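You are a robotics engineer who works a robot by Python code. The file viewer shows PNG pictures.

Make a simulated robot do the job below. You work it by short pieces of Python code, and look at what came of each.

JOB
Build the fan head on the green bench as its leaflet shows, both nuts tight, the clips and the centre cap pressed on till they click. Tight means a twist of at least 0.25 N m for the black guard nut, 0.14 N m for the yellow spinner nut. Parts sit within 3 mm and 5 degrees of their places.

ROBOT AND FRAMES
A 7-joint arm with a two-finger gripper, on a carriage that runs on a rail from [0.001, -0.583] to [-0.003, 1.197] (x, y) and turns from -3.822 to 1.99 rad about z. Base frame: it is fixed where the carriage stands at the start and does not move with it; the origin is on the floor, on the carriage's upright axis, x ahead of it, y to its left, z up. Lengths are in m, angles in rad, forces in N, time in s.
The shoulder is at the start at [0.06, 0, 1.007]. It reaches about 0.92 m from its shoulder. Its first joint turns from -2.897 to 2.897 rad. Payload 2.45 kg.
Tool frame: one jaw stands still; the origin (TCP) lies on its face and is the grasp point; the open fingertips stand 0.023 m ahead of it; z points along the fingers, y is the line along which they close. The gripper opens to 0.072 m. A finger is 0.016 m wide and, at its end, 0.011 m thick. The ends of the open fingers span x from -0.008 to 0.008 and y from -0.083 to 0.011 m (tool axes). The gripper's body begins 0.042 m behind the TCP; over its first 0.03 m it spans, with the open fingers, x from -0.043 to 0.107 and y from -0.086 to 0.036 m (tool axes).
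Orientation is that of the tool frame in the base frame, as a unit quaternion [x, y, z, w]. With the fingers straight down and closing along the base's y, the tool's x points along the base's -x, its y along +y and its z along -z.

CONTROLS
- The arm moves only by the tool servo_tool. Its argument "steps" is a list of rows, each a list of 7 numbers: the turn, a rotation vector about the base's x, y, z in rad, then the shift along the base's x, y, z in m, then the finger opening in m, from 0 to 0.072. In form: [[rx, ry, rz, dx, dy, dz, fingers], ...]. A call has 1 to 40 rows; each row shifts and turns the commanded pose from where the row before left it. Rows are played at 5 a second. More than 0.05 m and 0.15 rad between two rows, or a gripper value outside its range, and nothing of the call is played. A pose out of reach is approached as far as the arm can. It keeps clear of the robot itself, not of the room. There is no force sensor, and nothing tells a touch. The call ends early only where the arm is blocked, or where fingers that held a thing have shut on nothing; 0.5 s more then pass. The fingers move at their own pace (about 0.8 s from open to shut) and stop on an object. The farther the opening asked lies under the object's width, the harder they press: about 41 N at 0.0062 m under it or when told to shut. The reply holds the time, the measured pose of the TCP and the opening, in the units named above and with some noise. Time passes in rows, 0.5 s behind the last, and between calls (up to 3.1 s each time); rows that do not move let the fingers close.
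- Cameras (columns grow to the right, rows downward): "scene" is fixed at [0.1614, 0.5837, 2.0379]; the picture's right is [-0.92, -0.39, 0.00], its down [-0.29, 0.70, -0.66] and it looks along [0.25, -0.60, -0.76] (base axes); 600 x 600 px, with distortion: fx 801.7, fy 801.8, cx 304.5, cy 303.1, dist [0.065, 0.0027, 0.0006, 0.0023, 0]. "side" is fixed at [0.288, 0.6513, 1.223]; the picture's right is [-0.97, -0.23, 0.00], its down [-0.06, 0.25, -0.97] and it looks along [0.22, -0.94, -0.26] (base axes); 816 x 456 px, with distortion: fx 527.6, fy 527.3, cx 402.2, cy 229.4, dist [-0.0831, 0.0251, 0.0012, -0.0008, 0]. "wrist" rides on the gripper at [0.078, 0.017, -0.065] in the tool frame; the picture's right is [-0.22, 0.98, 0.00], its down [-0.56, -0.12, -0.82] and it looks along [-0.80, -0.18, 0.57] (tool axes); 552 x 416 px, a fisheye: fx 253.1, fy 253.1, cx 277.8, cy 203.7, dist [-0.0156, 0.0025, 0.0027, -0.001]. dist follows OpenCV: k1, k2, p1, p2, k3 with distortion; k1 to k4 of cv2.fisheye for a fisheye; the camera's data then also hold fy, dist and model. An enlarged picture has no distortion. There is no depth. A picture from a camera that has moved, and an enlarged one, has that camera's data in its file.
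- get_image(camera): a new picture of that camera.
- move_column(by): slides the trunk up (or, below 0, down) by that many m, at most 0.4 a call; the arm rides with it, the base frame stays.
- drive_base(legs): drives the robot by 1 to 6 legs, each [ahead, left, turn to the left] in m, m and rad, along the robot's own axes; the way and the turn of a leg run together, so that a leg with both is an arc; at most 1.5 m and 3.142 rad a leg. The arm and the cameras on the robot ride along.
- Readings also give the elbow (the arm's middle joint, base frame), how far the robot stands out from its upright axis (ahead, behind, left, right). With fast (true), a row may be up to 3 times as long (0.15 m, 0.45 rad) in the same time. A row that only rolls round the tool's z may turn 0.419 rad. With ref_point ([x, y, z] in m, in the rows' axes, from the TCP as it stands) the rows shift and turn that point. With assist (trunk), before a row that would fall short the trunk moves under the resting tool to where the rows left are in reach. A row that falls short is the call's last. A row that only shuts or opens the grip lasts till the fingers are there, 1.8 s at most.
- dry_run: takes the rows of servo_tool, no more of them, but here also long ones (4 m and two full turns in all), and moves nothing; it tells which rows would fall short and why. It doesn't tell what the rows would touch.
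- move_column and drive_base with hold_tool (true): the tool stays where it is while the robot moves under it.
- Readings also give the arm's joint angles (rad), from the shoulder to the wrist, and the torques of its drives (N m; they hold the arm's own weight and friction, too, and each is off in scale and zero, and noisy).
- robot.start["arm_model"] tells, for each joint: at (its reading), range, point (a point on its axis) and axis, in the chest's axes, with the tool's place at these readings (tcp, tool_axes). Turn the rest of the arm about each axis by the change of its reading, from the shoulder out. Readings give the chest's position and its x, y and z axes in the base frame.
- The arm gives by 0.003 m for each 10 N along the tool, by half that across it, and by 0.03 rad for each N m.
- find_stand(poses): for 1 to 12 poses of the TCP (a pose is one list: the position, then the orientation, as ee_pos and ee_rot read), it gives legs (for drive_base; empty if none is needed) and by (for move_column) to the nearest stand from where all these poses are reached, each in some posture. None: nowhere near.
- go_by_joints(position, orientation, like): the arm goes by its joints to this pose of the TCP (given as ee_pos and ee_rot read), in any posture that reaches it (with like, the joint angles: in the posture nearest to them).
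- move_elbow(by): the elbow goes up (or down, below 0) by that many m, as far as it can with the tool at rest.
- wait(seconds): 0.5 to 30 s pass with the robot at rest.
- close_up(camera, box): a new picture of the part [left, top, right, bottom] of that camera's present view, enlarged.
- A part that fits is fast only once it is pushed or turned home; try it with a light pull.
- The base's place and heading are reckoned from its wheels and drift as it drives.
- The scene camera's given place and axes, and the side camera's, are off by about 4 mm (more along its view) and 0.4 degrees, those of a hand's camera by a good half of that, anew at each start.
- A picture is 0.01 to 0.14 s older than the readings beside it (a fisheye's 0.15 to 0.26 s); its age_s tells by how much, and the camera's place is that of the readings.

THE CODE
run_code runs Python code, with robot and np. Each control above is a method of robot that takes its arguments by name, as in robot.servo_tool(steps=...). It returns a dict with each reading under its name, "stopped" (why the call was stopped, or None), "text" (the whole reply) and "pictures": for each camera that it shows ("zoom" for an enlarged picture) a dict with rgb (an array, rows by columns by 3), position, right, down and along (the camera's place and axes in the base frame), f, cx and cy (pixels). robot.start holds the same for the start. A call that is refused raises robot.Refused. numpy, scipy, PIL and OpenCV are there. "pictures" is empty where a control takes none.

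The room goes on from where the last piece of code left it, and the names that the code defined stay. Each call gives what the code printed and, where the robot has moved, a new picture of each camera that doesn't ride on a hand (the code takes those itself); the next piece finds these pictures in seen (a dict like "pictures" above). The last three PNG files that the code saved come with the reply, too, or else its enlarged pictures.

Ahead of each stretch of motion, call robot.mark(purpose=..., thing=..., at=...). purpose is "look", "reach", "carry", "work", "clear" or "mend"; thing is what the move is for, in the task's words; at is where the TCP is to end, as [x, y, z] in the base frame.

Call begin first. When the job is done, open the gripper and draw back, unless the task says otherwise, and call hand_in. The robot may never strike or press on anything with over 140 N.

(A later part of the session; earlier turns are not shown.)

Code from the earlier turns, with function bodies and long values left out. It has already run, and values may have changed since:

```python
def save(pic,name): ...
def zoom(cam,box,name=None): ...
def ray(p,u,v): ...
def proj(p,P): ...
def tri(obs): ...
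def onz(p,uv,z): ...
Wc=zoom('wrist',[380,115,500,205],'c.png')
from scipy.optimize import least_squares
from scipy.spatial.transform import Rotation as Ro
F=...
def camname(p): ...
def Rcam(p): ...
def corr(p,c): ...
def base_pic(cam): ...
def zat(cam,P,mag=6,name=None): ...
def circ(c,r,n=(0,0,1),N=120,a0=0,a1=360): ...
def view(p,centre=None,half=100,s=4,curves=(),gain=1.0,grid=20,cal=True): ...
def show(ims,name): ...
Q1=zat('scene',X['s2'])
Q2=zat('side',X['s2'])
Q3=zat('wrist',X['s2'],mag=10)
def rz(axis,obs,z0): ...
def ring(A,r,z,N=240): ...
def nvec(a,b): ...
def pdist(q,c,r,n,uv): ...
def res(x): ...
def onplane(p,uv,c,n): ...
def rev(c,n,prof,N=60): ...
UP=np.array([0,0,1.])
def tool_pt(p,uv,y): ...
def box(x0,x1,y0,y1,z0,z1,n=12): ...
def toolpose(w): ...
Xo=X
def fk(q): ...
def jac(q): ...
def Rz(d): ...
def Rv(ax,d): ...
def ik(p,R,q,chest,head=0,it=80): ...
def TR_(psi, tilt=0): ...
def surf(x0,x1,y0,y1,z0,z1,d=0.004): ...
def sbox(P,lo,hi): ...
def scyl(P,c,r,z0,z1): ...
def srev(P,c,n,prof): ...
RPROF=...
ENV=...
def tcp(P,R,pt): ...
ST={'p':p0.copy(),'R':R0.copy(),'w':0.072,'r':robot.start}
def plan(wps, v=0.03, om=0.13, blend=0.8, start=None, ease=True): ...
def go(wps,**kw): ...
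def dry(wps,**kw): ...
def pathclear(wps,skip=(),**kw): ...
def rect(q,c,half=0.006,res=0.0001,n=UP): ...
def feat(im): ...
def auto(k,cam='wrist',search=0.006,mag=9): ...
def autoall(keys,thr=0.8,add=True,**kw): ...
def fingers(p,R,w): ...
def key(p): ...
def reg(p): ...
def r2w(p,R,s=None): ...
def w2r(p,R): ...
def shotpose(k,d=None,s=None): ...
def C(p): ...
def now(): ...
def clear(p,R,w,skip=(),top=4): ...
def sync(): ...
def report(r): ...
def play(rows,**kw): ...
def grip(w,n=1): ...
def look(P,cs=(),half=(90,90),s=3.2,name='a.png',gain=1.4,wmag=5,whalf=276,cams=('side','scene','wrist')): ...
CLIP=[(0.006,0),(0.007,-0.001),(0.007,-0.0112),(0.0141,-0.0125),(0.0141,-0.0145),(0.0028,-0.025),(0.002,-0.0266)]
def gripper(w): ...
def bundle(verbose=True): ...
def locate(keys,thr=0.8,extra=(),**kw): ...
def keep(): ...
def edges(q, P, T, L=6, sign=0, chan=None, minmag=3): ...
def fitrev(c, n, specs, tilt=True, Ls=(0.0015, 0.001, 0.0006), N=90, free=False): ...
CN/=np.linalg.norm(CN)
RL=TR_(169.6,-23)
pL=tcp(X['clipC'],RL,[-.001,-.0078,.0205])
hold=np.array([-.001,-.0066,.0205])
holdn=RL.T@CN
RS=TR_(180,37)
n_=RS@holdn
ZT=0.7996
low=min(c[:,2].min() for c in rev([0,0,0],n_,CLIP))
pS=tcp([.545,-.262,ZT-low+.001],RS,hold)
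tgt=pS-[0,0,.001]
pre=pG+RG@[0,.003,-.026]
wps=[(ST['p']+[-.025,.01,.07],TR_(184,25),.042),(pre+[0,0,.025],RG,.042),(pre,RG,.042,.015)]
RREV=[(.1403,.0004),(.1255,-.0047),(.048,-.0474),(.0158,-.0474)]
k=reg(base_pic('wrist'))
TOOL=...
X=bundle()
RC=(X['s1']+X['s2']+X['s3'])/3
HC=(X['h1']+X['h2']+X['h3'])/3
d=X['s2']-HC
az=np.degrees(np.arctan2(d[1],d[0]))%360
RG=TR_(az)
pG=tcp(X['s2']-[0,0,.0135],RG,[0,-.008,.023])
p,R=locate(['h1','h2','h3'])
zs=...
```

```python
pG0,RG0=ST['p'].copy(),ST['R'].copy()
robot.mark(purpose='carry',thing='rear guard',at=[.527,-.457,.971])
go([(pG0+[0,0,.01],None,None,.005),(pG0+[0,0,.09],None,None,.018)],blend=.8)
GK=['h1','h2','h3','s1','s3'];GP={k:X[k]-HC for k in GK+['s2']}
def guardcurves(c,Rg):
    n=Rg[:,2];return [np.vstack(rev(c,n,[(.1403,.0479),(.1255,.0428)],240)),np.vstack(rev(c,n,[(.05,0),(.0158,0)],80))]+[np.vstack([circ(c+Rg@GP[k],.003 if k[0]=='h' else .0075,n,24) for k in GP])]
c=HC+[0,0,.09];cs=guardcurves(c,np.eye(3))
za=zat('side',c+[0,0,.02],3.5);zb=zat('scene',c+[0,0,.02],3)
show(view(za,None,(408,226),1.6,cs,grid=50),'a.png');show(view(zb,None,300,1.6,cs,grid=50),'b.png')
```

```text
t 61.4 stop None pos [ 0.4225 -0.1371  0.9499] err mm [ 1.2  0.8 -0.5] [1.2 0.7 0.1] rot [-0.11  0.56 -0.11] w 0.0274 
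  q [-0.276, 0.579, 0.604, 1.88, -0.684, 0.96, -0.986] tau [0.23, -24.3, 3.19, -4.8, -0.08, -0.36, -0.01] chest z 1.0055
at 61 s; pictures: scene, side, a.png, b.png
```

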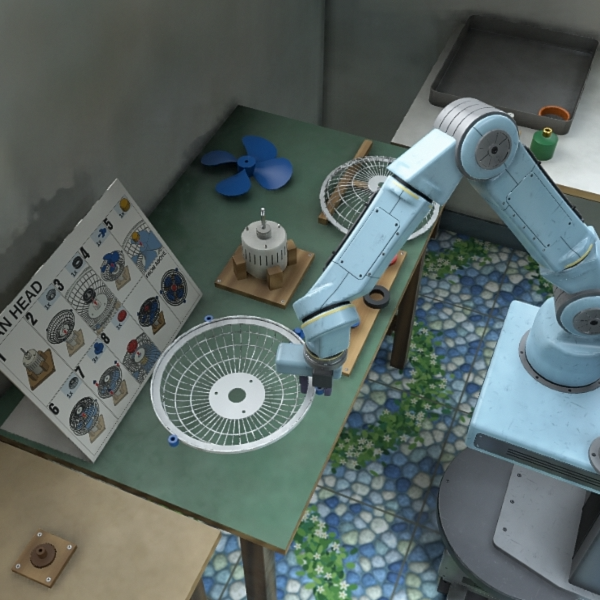

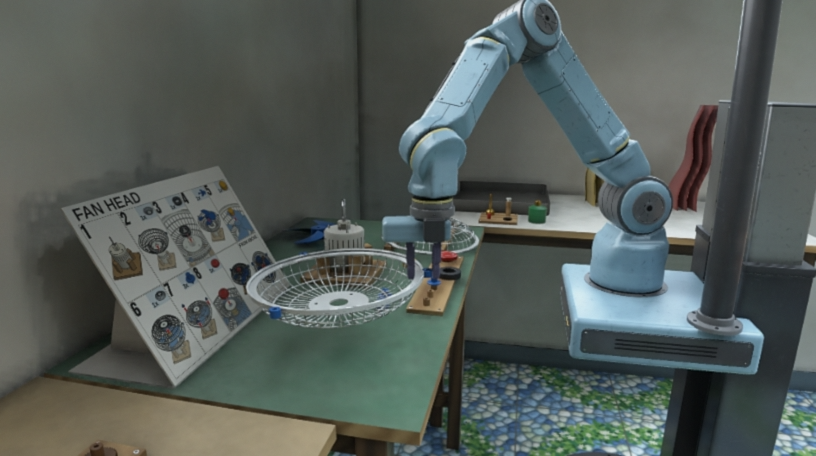

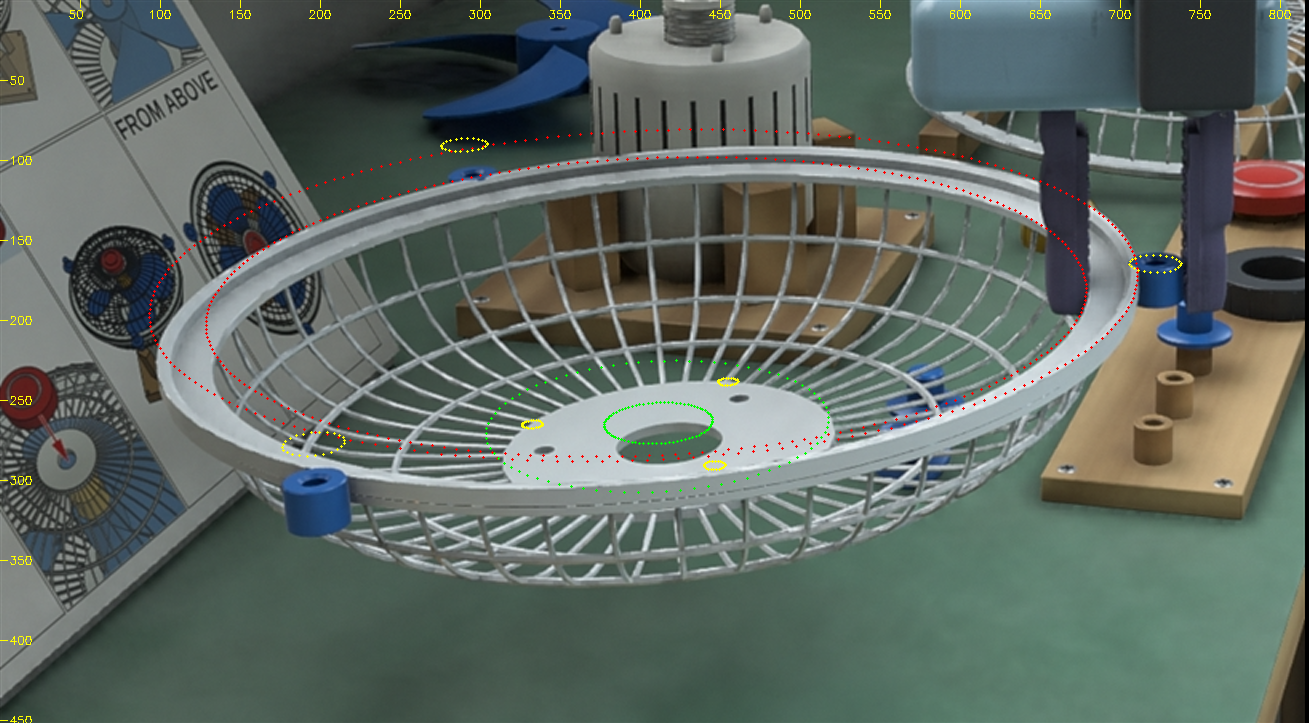

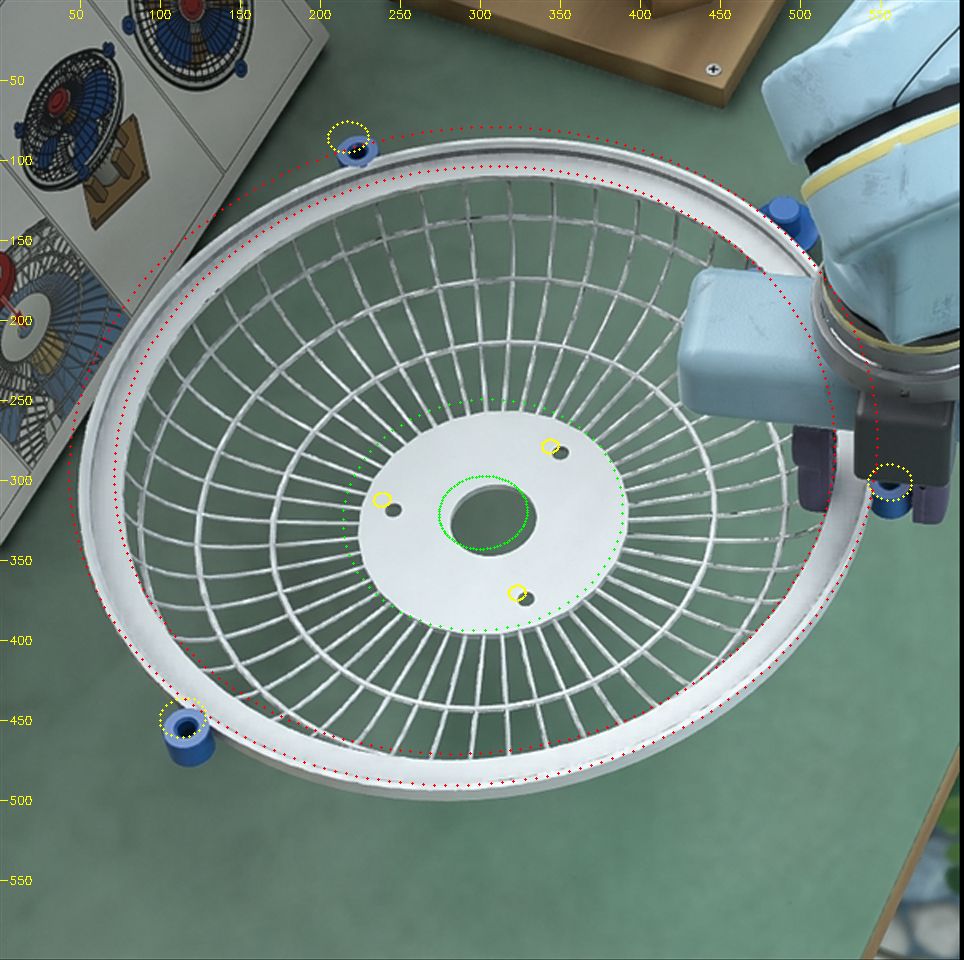

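```python
def pnp(c,Rg,obs):
    def res(x):
        Q=Ro.from_rotvec(x[3:]).as_matrix()@Rg;return np.concatenate([proj(C(p),x[:3]+Q@P)[0]-uv for p,uv,P in obs])
    s=least_squares(res,np.r_[c,0,0,0],x_scale=.001);print('pnp res',np.round(s.fun,1));return s.x[:3],Ro.from_rotvec(s.x[3:]).as_matrix()@Rg
def fitbody(c,Rg,specs,Ls=(.002,.001,.0006)):
    # specs: (picture, centre in body, r, part, N)
    x=np.r_[c,0,0,0.];x0=x.copy()
    for Lm in Ls:
        D=[];Q=Ro.from_rotvec(x[3:]).as_matrix()@Rg
        for p,cb,r,part,N in specs:
            q=C(p);B=circ(cb,r,N=N);P=B@Q.T+x[:3];rad=(B-cb)@Q.T/r;nn=Q[:,2];T=np.cross(nn,rad);v=q['position']-P;v-=np.outer(v@nn,nn);fa=(rad*v).sum(1)/np.linalg.norm(v,axis=1);az=np.arange(N)*360/N
            m=np.ones(N,bool) if part=='all' else fa>.05 if part=='near' else fa<-.05 if part=='far' else ((az-part[0])%360<=(part[1]-part[0]))
            sc=q['f']/np.linalg.norm(P.mean(0)-q['position'])
            E,nr,ok=edges(q,P,T,max(2,round(Lm*sc)));m&=ok;D.append((q,B[m],E[m],nr[m],sc))
        def res(x):
            Q=Ro.from_rotvec(x[3:]).as_matrix()@Rg
            return np.concatenate([((proj(q,B@Q.T+x[:3])-E)*nr).sum(1)/sc*1e4 for q,B,E,nr,sc in D if len(B)]+[(x-x0)/([.005]*3+[.05]*3)])
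        s=least_squares(res,x,loss='cauchy',f_scale=1.5,x_scale=[.001]*3+[.01]*3);x=s.x
    Q=Ro.from_rotvec(x[3:]).as_matrix()@Rg;print('body',np.round(x[:3],4),'normal deg',np.round(np.degrees(Q[:2,2]),2),'yaw',round(np.degrees(np.arctan2(Q[1,0],Q[0,0])),2),'median mm',round(np.median(abs(s.fun))/10,3),len(s.fun))
    return x[:3],Q
def rear_specs(zl):
    S=[]
    for z in zl:
        S+=[(z,np.zeros(3),.0158,'near',60),(z,np.zeros(3),.05,'far',80),(z,np.array([0,0,.0479]),.1403,'far',120)]+[(z,GP[k],.003,'all',24) for k in('h1','h2','h3')]
    return S
c,Rg=pnp(c,np.eye(3),[(za,(340,281),GP['h1']),(za,(462,249),GP['h2']),(za,(197,300),GP['s3']),(za,(296,109),GP['s1']),(za,(723.5,163),GP['s2']),(zb,(246,319),GP['h1']),(zb,(350,283),GP['h2']),(zb,(329,374),GP['h3']),(zb,(117,453.5),GP['s3']),(zb,(223.5,93.5),GP['s1'])])
c,Rg=fitbody(c,Rg,rear_specs([za,zb]))
def angs(keys,c): return np.array([np.degrees(np.arctan2(*(X[k]-c)[[1,0]])) for k in keys])
PC=(X['p1']+X['p2']+X['p3'])/3;print(PC,angs(['p1','p2','p3'],PC),angs(['h1','h2','h3'],HC))
YG=-0.5-15.2
MC=np.array([(PC[0]+X['shaft'][0])/2,(PC[1]+X['shaft'][1])/2,0]);OFF=X['shaft']-Xo['shaft'];ZM=.9115+OFF[2]-.0003
def tool_for(c,Rg,c2,Rg2):
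    Q=Rg2@Rg.T;return c2+Q@(ST['p']-c),Q@ST['R']
YG=float(np.mean((angs(['p1','p2','p3'],PC)-angs(['h1','h2','h3'],HC)+180)%360-180));print(YG,ZM)
wps=[(*tool_for(c,Rg,np.array([.575,-.13,1.0]),Rz(-2)),None),(*tool_for(c,Rg,np.array([.635,-.35,1.025]),Rz(-11)),None),(*tool_for(c,Rg,MC+[0,0,1.02],Rz(YG)),None),(*tool_for(c,Rg,MC+[0,0,.995],Rz(YG)),None,.01)]
dry(wps,v=.022,blend=1.1);go(wps,v=.022,blend=1.1)
c=MC+[0,0,.995];Rg=Rz(YG)
za=zat('side',c+[0,0,.01],4);zb=zat('scene',c+[0,0,.02],3.3)
cs=guardcurves(c,Rg)
show(view(za,None,(408,226),1.6,cs,grid=50),'a.png');show(view(zb,None,300,1.6,cs,grid=50),'b.png')
```

```text
pnp res [ 0.6 -0.2  0.3 -0.2  0.1 -0.3 -0.2 -0.1 -1.   0.5  0.1 -0.7  0.5 -0.
 -0.   0.  -0.4  0.6  0.   0.6]
body [ 0.5676 -0.1     0.8855] normal deg [2.88 0.79] yaw -0.55 median mm 0.132 399
[ 0.68093742 -0.45689418  0.91633486] [  -0.25562358 -119.72198689  120.26135676] [  14.98037787 -104.90483868  135.20331121]
-14.998368032300428 0.9098703273697775
28 every row is in reach
t 67.1 stop None pos [ 0.5277 -0.4567  1.0522] err mm [2.2 0.1 0.6] [0.9 0.1 0.8] rot [0.06 0.29 0.12] w 0.0274 
  q [0.407, 0.36, 0.51, 1.827, -0.518, 1.124, -1.702] tau [0.62, -21.51, 1.99, -5.85, 0.09, -0.66, 0.06] chest z 1.0073
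at 67 s; pictures: scene, side, a.png, b.png
```

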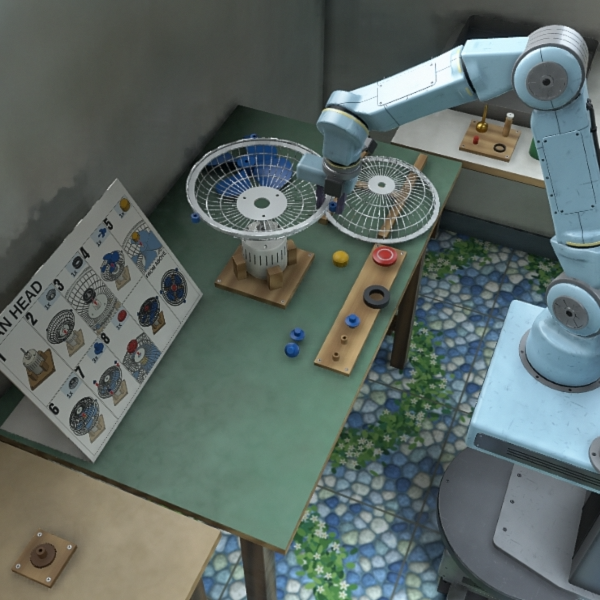

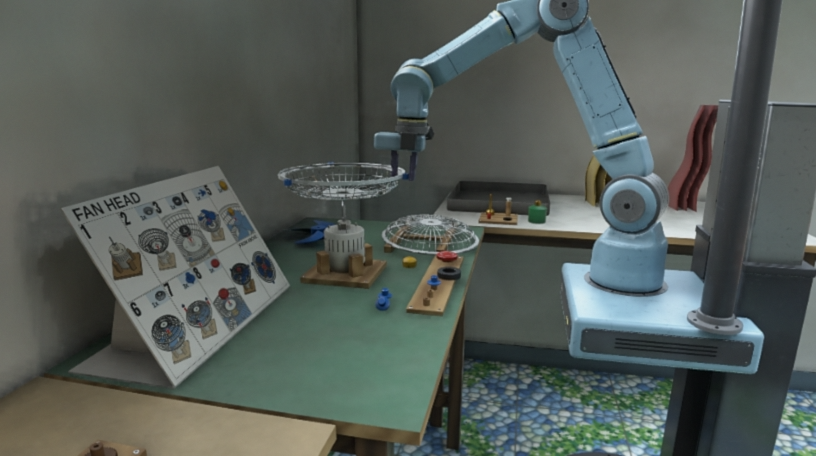

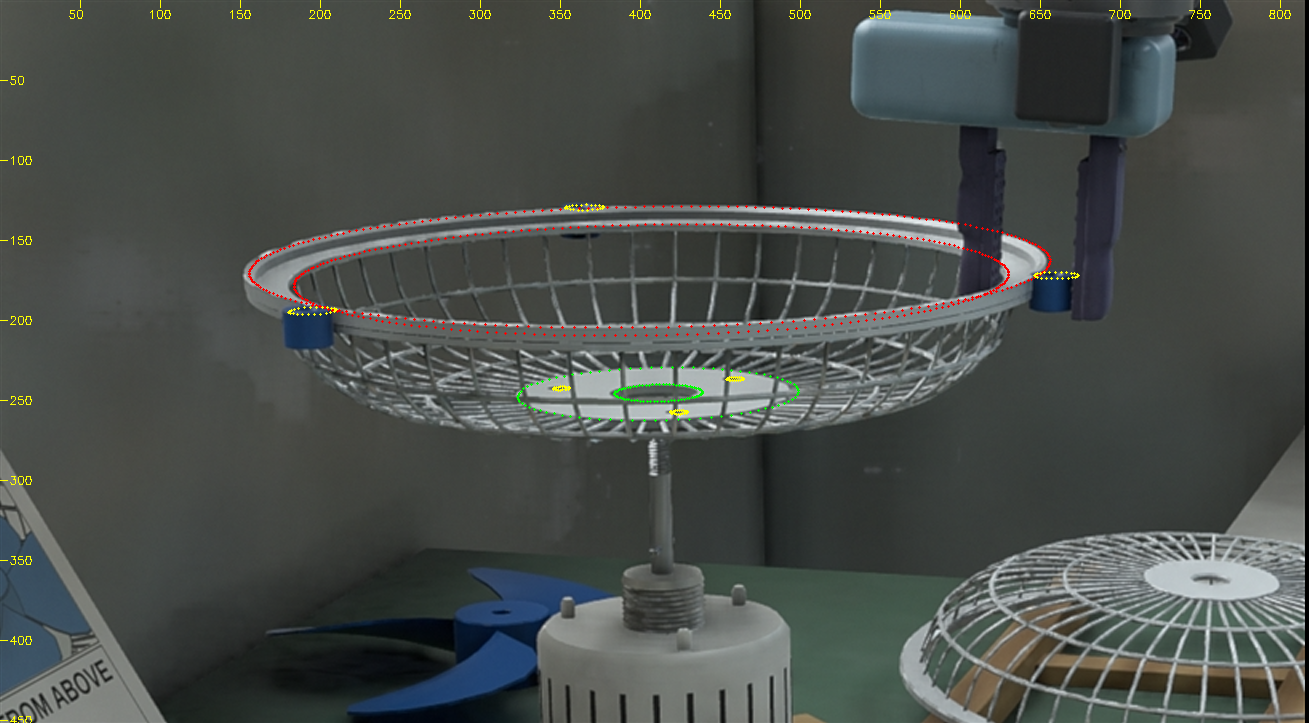

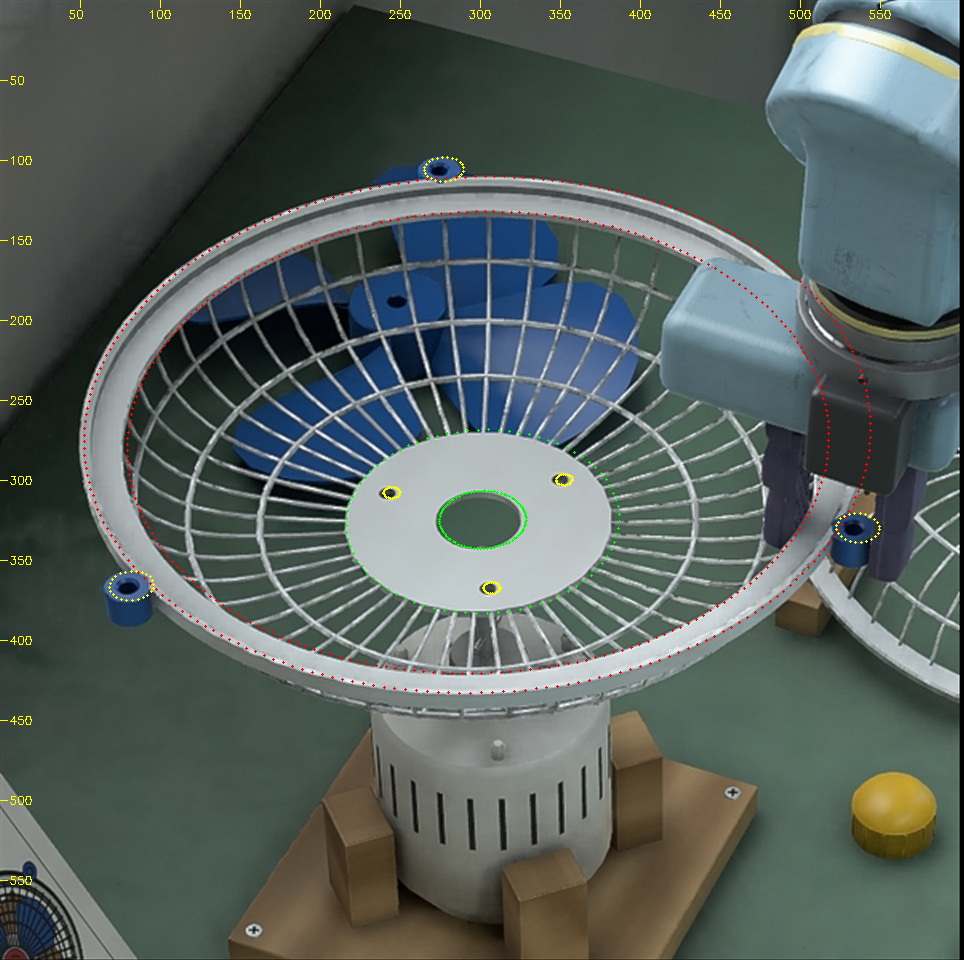

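```python
def rear_specs(zl):
    S=[]
    for z in zl:
        S+=[(z,np.zeros(3),.0156,'near',60),(z,np.zeros(3),.0492,'far',60),(z,np.array([0,0,.0479]),.1403,'far',160),(z,np.array([0,0,.0405]),.1403,'near',120)]
        if camname(z)!='side': S+=[(z,GP[k],.0028,'all',24) for k in('h1','h2','h3')]+[(z,GP[k],.0075,'far',40) for k in('s1','s2','s3')]
    return S
c,Rg=fitbody(c+[.001,0,0],Rg,rear_specs([za,zb]))
c2=MC+[0,0,.9355]
go([(*tool_for(c,Rg,MC+[0,0,.985],Rz(YG)),None,.006),(*tool_for(c,Rg,c2,Rz(YG)),None,.009)],blend=.8)
locate(['E','F','G','A','B','t2','t3'],thr=.75)
za=zat('side',c2+[0,0,.02],5);zb=zat('scene',c2+[0,0,.02],3.6)
c,Rg=fitbody(c2,Rz(YG),rear_specs([za,zb]));print((c-c2)*1000)
MOT=[(0.015,ZM),(0.0138,ZM+.019),(0.003,X['shaft'][2])]
mc=[np.vstack(rev(MC,UP,MOT,40)+[circ(X[k],.0016,N=12) for k in('p1','p2','p3')])]
zs=look(c,guardcurves(c,Rg)+mc,half=(170,150),s=1.45,wmag=3,gain=1)
```

```text
body [ 0.6823 -0.4557  0.9953] normal deg [-0.11  0.03] yaw -14.91 median mm 0.142 512
t 69.7 stop None pos [ 0.5262 -0.4558  0.9913] err mm [ 0.6  0.9 -0. ] [ 0.7  1.9 -0.5] rot [0.02 0.12 0.2 ] w 0.0274 
  q [0.379, 0.436, 0.478, 1.92, -0.522, 0.932, -1.588] tau [0.81, -21.55, 1.47, -5.11, 0.02, -0.66, -0.02] chest z 1.0073
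F 0.91 [-0.4  1.9] | G 0.35 [-2.4  5.1] | A 0.51 [0.6 1.3] | B 0.86 [0.9 1.4] | t2 0.93 [0.6 1.2] | t3 0.94 [0.7 0.9] | 
shot corr [-0.09 -0.01 -0.04] [-0.5 -2.4  1.7] vs cmd [ 0.2 -0.5  1.1] [-0.07  0.11  0.16] cost 11.1
body [ 0.681  -0.4559  0.9353] normal deg [-0.06  0.01] yaw -14.93 median mm 0.134 509
[ 0.00834418  0.92502183 -0.17832977]
at 70 s; pictures: scene, side, a.png
```

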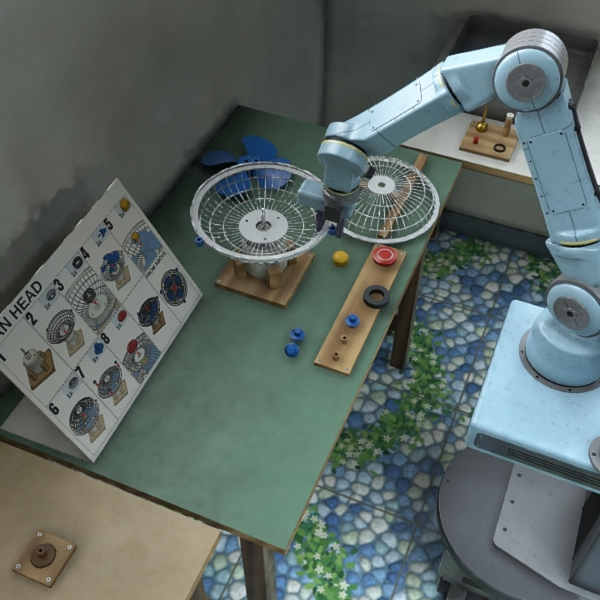

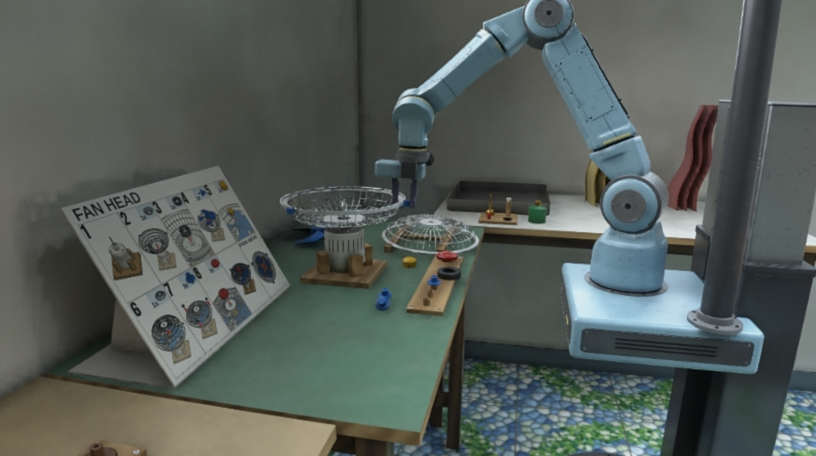

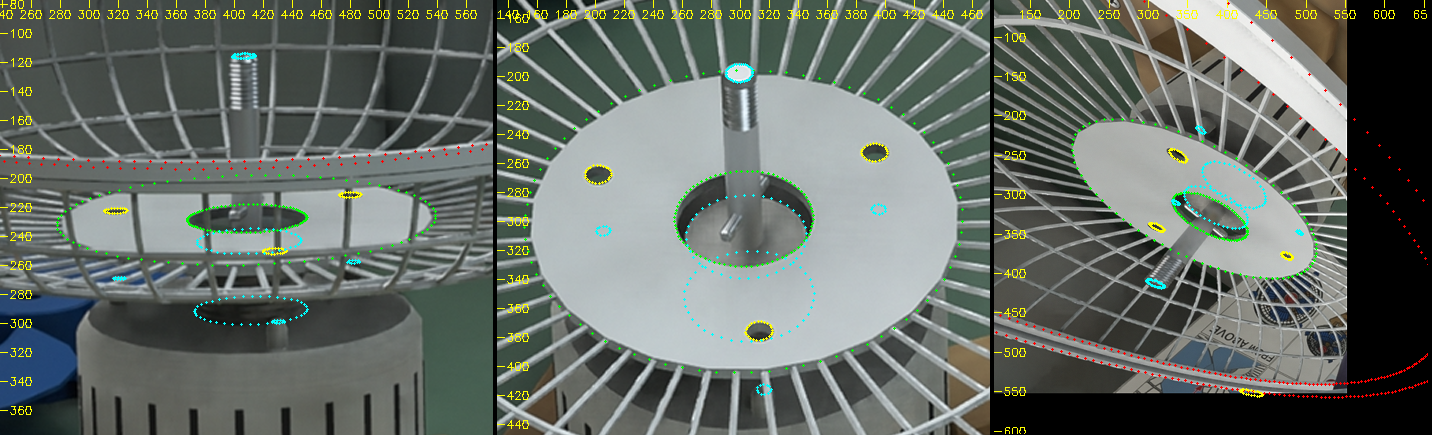

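```python
c=c+[0,-.0002,0]
go([(*tool_for(c,Rg,MC+[0,0,.933],Rz(YG)),None,.002),(*tool_for(c,Rg,MC+[0,0,ZM+.003],Rz(YG)),None,.003)],blend=.6)
c2=MC+[0,0,ZM+.003]
locate(['F','B','t2','t3'],thr=.75)
za=zat('side',c2+[0,0,.02],5);zb=zat('scene',c2+[0,0,.02],3.6)
c,Rg=fitbody(c2,Rz(YG),rear_specs([za,zb]));print((c-c2)*1000)
zs=look(c,guardcurves(c,Rg)[:2],half=(170,150),s=1.45,wmag=3,gain=1)
show(view(za,None,(408,226),1.6,guardcurves(c,Rg),grid=50),'b.png')
```

```text
t 72.5 stop None pos [ 0.5261 -0.4584  0.9702] err mm [ 2.9  0.2 -0.1] [ 0.5 -0.1  0.6] rot [-0.07  0.04  0.3 ] w 0.0274 
  q [0.365, 0.471, 0.461, 1.946, -0.532, 0.864, -1.545] tau [0.41, -22.72, 1.55, -4.44, -0.1, -0.54, 0.07] chest z 1.0073
F 0.12 [-3.3  3.3] | B 0.84 [-0.1  2.2] | t2 0.94 [-0.3  1.6] | t3 0.94 [-0.1  1.6] | 
shot corr [-0.1  -0.05 -0.02] [-0.3 -0.3 -0.8] vs cmd [ 0.1 -0.5 -0.2] [-0.17 -0.01  0.29] cost 3.7
body [ 0.6814 -0.4568  0.9129] normal deg [-0.1   0.04] yaw -14.78 median mm 0.164 509
[ 0.36510596 -0.05060953  0.02018225]
at 72 s; pictures: scene, side, a.png, b.png
```

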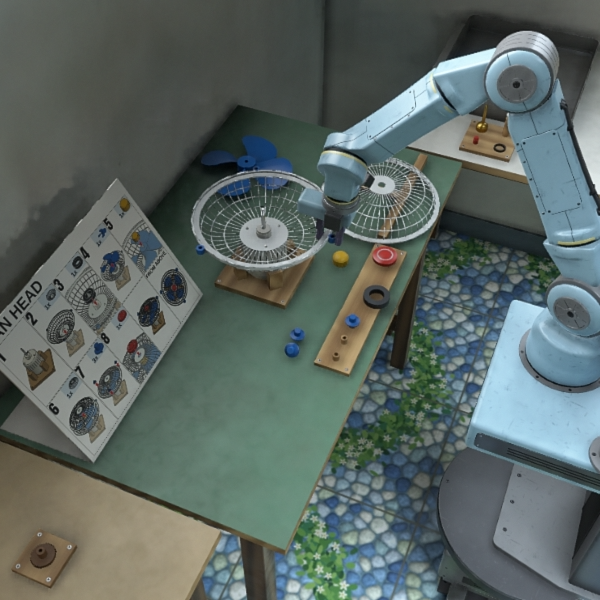

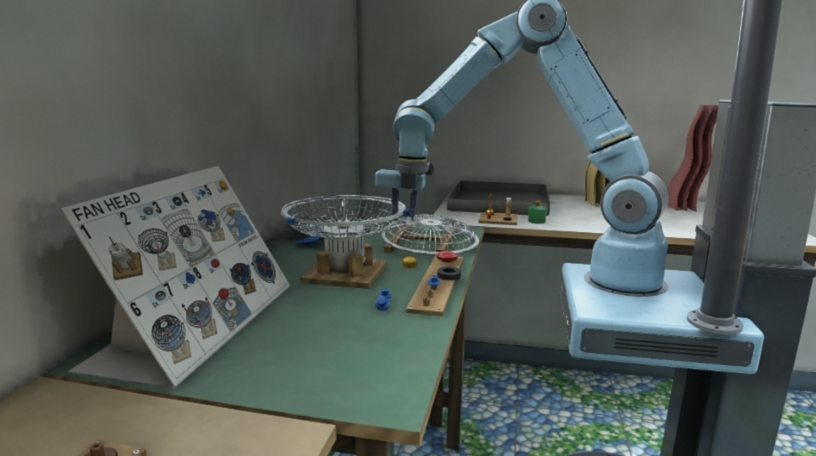

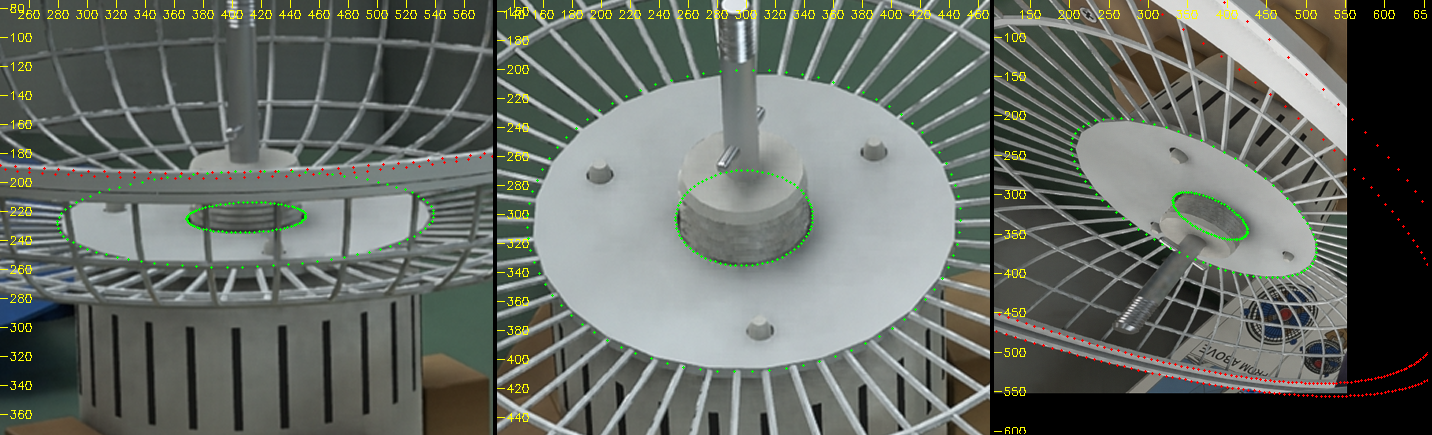

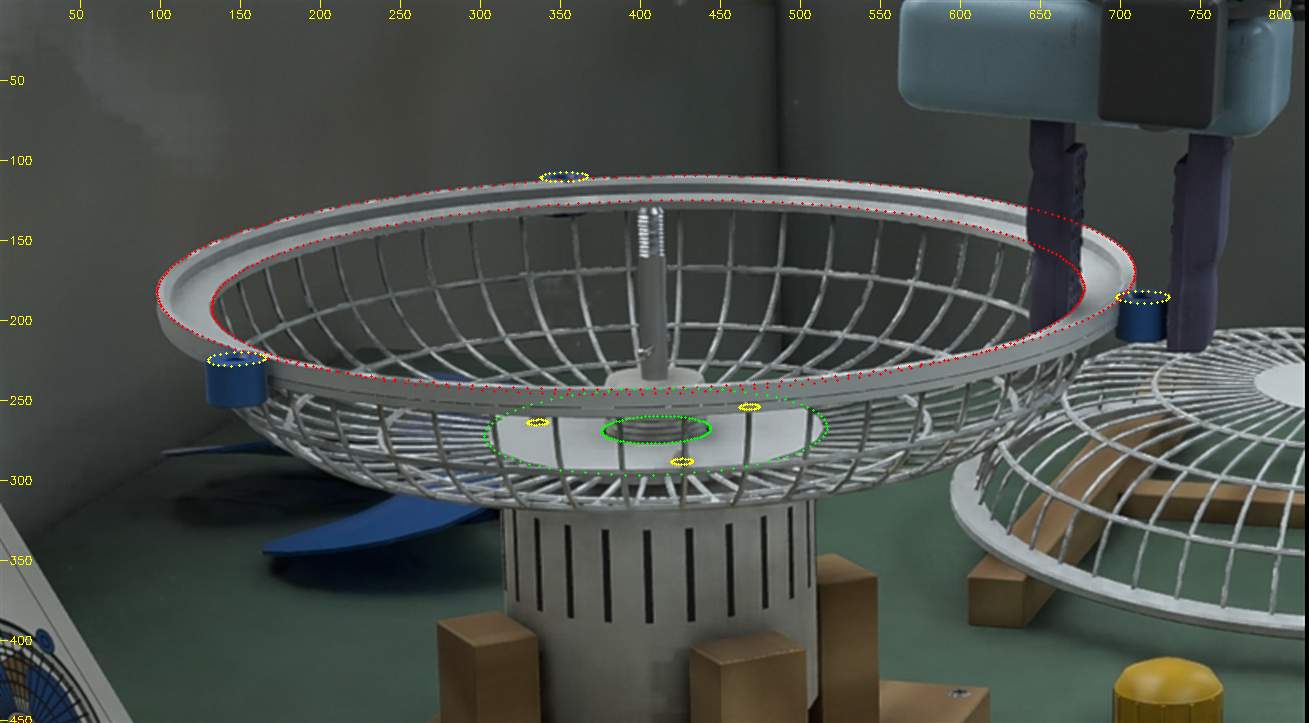

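```python
play(plan([(ST['p']+[-.0004,0,-.001],None,None,.001)],blend=.3)[0])
robot.mark(purpose='clear',thing='rear guard',at=(ST['p']+[-.003,0,.03]).tolist())
t0=ST['p'].copy()
play(grip(.042)+plan([(t0+[-.003,0,.002],None,.042,.003),(t0+[-.005,0,.032],None,.042,.015)],blend=.4)[0])
RN=TR_(220);NUT=[(0.0153,0),(0.027,-0.0003),(0.027,-0.0133)]
pN=tcp(X['nut']-[0,0,.0075],RN,[0,-.0278,.023])
ENV['rear']=lambda P:srev(P+OFF,MC+[0,0,ZM],UP,RPROF)
ENV['cap']=lambda P:scyl(P+OFF,X['holder'],.026,.81,.829);ENV['clipB']=lambda P:scyl(P+OFF,X['t1'],.014,.81,.839);ENV['clipC']=lambda P:scyl(P+OFF,[.544,-.27],.016,.8,.825)
ENV['sock']=lambda P:np.min([scyl(P+OFF,MC+Rz(a)@[.146,0,0],.0078,.947,.96) for a in(60,180,300)],0)
pre=pN+RN@[0,.003,-.018]
wps=[([.46,-.47,.99],TR_(195),.064),(pre+[0,0,.04],RN,.064),(pre,RN,.064,.015)];pathclear(wps)
robot.mark(purpose='reach',thing='black guard nut',at=pN.tolist());go(wps)
p,R=locate(['A','B','t2','t3'],thr=.75)
zs={c:zat(c,X['nut'],3 if c=='wrist' else 6) for c in('side','scene','wrist')}
def nut_specs(zs): return [(z,.027,-.0133,'near') for z in zs.values()]+[(z,.027,-.0003,'all') for z in zs.values()]+[(z,.0153,0,'all') for z in zs.values()]
nut,n_=fitrev(X['nut'],UP,nut_specs({c:zs[c] for c in('side','scene')}),tilt=False);nutw,_=fitrev(X['nut'],UP,nut_specs({'w':zs['wrist']}),tilt=False);print(X['nut'],R.T@(nutw-p))
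zs=look(X['nut'],fingers(p,R,.064)+[np.vstack(rev(X['nut'],UP,NUT))],half=(130,120),s=2,wmag=2.5)
za=zat('side',c2+[0,0,.02],5);zb=zat('scene',c2+[0,0,.02],3.6);c,Rg=fitbody(c2,Rz(YG),rear_specs([za,zb]))
```

```text
t 73.4 stop None pos [ 0.5273 -0.4581  0.9697] err mm [3.  0.3 0.5] [2.  0.1 1.2] rot [ 0.02 -0.24  0.27] w 0.0274 
  q [0.365, 0.469, 0.461, 1.95, -0.531, 0.857, -1.541] tau [0.47, -21.82, 1.74, -4.67, 0.09, -0.43, 0.01] chest z 1.0073
t 75.3 stop None pos [ 0.5206 -0.458   1.001 ] err mm [-0.2 -0.5  0. ] [0.3 0.3 0.4] rot [-0.23  0.25  0.3 ] w 0.0424 
  q [0.386, 0.414, 0.482, 1.925, -0.517, 0.955, -1.606] tau [0.49, -20.69, 2.33, -5.04, 0.06, -0.17, -0.06] chest z 1.0073
14 [((0.9, 'mov', 'sock'), 5), ((5.1, 'mov', 'rear'), 4), ((11.7, 'fix', 'nut'), 13), ((12.0, 'fix', 'nut'), 12)]
t 78.1 stop None pos [ 0.4141 -0.4881  0.8575] err mm [ 0.3  0.3 -0.2] [-0.3  0.3 -0. ] rot [-0.2   0.18 -0.09] w 0.0646 
  q [0.412, 0.548, 0.384, 2.358, -0.745, 0.386, -1.824] tau [0.1, -19.67, 1.21, -1.73, 0.0, -0.37, 0.11] chest z 1.0073
A 0.34 [-1.3 -6. ] | B 0.72 [-0.7  0.7] | t2 0.93 [-1.1  0.1] | t3 0.91 [-0.9  0. ] | 
shot corr [ 0.04 -0.08 -0.01] [ 0.8 -0.2 -0.2] vs cmd [ 0.5  0.1 -0.2] [-0.16  0.09 -0.1 ] cost 1.9
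fit [ 0.4382 -0.4693  0.8235] tilt deg [-0. -0.] dr -0.0 median res mm 0.163 n 449
fit [ 0.4375 -0.4676  0.8225] tilt deg [-0. -0.] dr 0.0 median res mm 0.098 n 221
[ 0.43800966 -0.46856127  0.82400892] [-0.00143388 -0.03065625  0.03471939]
body [ 0.6812 -0.4565  0.9128] normal deg [-0.03  0.06] yaw -15.0 median mm 0.149 516
at 78 s; pictures: scene, side, a.png
```

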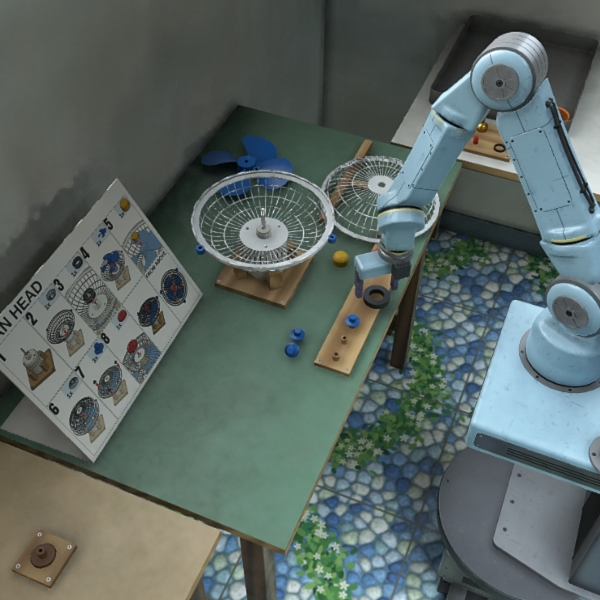

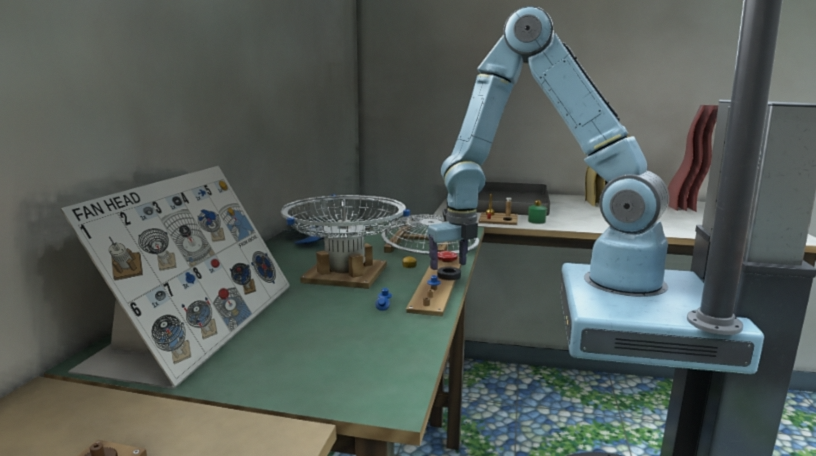

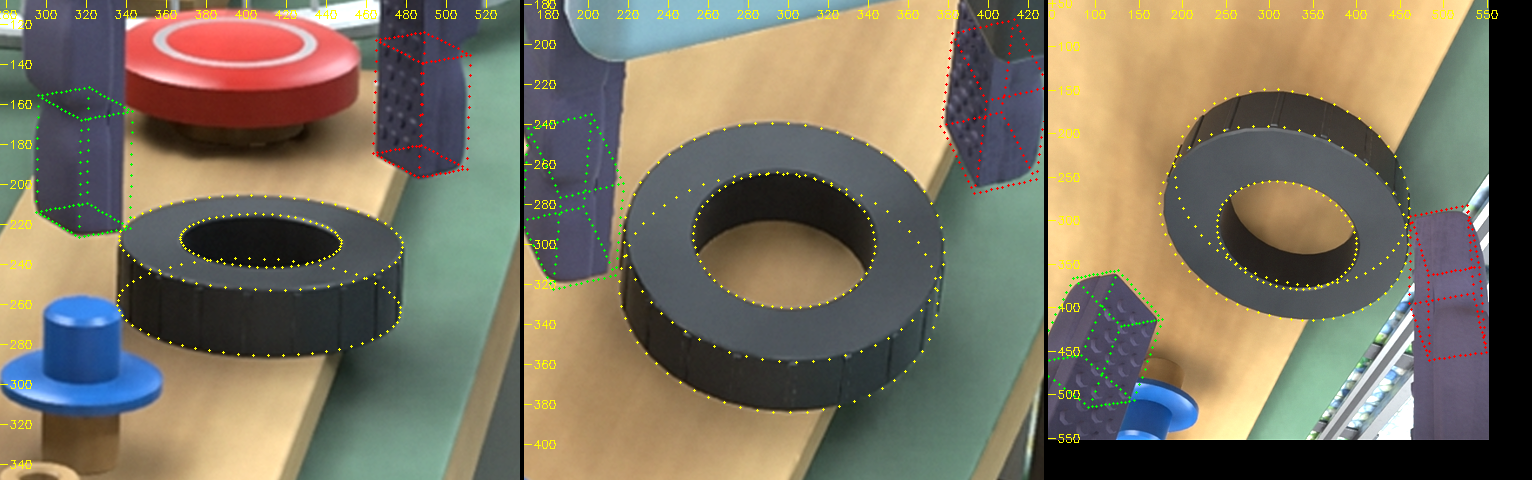

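```python
def sgo(wps,skip=(),minc=4,i0=0,**kw):
    _,PP,RR,ws=plan(wps,**kw);o=[]
    for i in range(i0,len(PP)):
        for w in {ws[i],ws[max(0,i-3)]}:
            o.append((clear(PP[i],RR[i],w,skip,1)[0],i))
            if i+1<len(PP): o.append((clear((PP[i]+PP[i+1])/2,RR[i],w,skip,1)[0],i+.5))
    print('clearance',sorted(o)[:2]);assert min(o)[0][0]>=minc,'too close';return go(wps,**kw)
pN=tcp(np.array([.438,-.4686,.8237-.0075]),RN,[0,-.0277,.023])
go([(pN+RN@[0,.0025,-.004],RN,.064,.007),(pN,RN,.064,.003)],blend=.6)
play(grip(.0516))
holdN=np.array([0,-.0268,.0155])
hov=tcp(MC+[0,0,.9335+.0133],RN,holdN)
wps=[(pN+[-.002,0,.05],RN,None,.015),(pN+[0,0,.175],RN,None),(hov+[-.1,0,.09],RN,None),(hov+[0,0,.085],RN,None),(hov+[0,0,.055],RN,None,.012),(hov,RN,None,.01)]
dry(wps)
robot.mark(purpose='carry',thing='black guard nut',at=(hov-[0,0,.015]).tolist());sgo(wps,skip=['nut'])
p,R=locate(['F','G'],thr=.85)
zs={c:zat(c,p+R@holdN,3 if c=='wrist' else 6) for c in('side','scene','wrist')}
nut,n_=fitrev(p+R@holdN,UP,nut_specs({c:zs[c] for c in('side','scene')}));nutw,nw=fitrev(p+R@holdN,UP,nut_specs({'w':zs['wrist']}));print((nut-MC)*1000,R.T@(nutw-p))
zs=look(nut,fingers(p,R,.053)+[np.vstack(rev(nut,n_,NUT))]+mc,half=(130,120),s=2,wmag=2.5)
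```

```text
t 79.7 stop None pos [ 0.417  -0.4869  0.8382] err mm [ 0.1 -0.3 -0.8] [ 0.2 -0.5 -1. ] rot [-0.24  0.13 -0.19] w 0.0646 
  q [0.354, 0.592, 0.319, 2.356, -0.777, 0.326, -1.761] tau [0.12, -20.84, 0.66, -2.1, 0.05, -0.39, 0.05] chest z 1.0073
t 80.3 stop None pos [ 0.4169 -0.4869  0.8382] err mm [-0.  -0.3 -0.8] [ 0.1 -0.5 -1. ] rot [-0.23  0.13 -0.18] w 0.0523 
  q [0.354, 0.592, 0.319, 2.356, -0.777, 0.326, -1.761] tau [0.08, -20.75, 1.23, -1.87, 0.14, -0.18, -0.1] chest z 1.0073
28 every row is in reach
clearance [((6.2, 'mov', 'board'), 0), ((6.5, 'fix', 'board'), 0.5)]
t 86.2 stop None pos [ 0.6597 -0.4742  0.9625] err mm [ 1.5  0.7 -1.3] [-0.7 -0.2  0.2] rot [-0.2   0.12 -0.24] w 0.0523 
  q [0.365, 0.819, 0.593, 1.37, -0.841, 1.297, -2.33] tau [0.54, -30.56, 3.37, -4.96, 0.16, -0.33, 0.1] chest z 1.0072
F 0.21 [2.6 6. ] | G 0.31 [1.3 2.2] | 
shot corr [ 0.08 -0.05  0.1 ] [ 0.4  0.1 -0.1] vs cmd [-0.4 -0.1  0.1] [-0.12  0.07 -0.14] cost 1.3
fit [ 0.6803 -0.4563  0.9474] tilt deg [-0.17  0.17] dr 0.0 median res mm 0.175 n 385
fit [ 0.6793 -0.4562  0.9474] tilt deg [ 0.02 -0.29] dr 0.0 median res mm 0.108 n 191
[-6.97809581e-01  4.72871326e-01  9.47430596e+02] [-0.00149741 -0.02625766  0.01496896]
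at 86 s; pictures: scene, side, a.png
```

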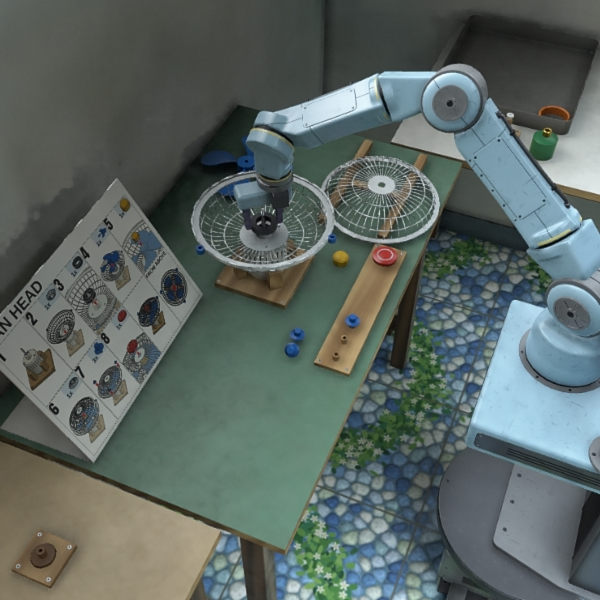

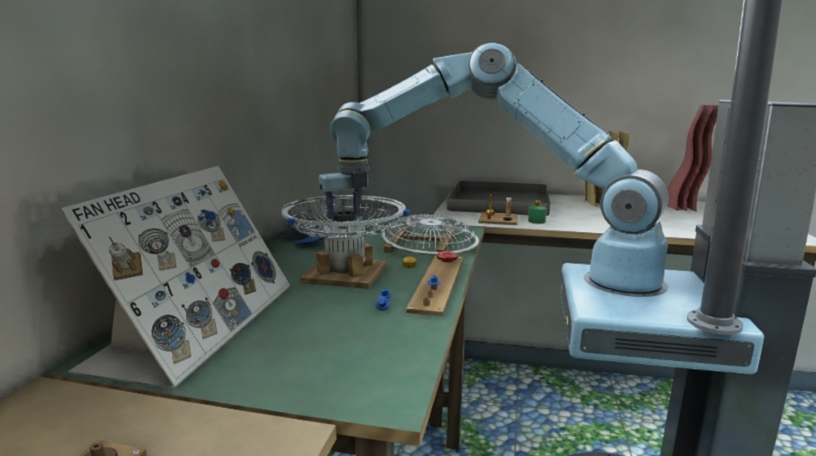

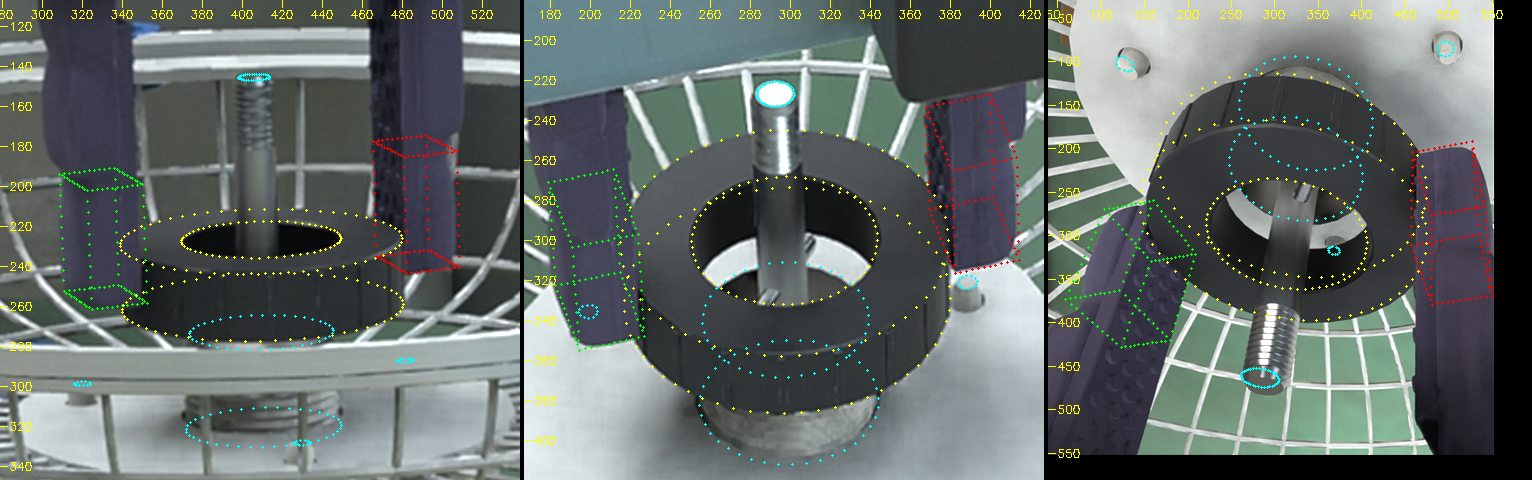

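```python
VV={k:zat('wrist',X[k],9) for k in('p1','p2','p3','shaft')}
show([view(VV[k],X[k],90,2,[circ(X[k],.003 if k=='shaft' else .0017,N=20)],gain=1.1) for k in VV],'a.png')
show([view(zs['side'],p+R@[0,0,.023],35,5,gain=2.2,grid=10),view(zs['scene'],p+R@[0,0,.023],35,5,gain=2.2,grid=10),view(zs['side'],p+R@[0,-.053,.023],35,5,gain=2.2,grid=10),view(zs['scene'],p+R@[0,-.053,.023],35,5,gain=2.2,grid=10)],'b.png')
print({k:proj(C(VV[k]),X[k]) for k in VV})
```

```text
{'p1': array([[301.92137444, 300.55500399]]), 'p2': array([[274.99399636, 288.59290147]]), 'p3': array([[281.48067191, 282.15742715]]), 'shaft': array([[280.94356291, 269.07144495]])}
at 86 s; pictures: a.png, b.png
```

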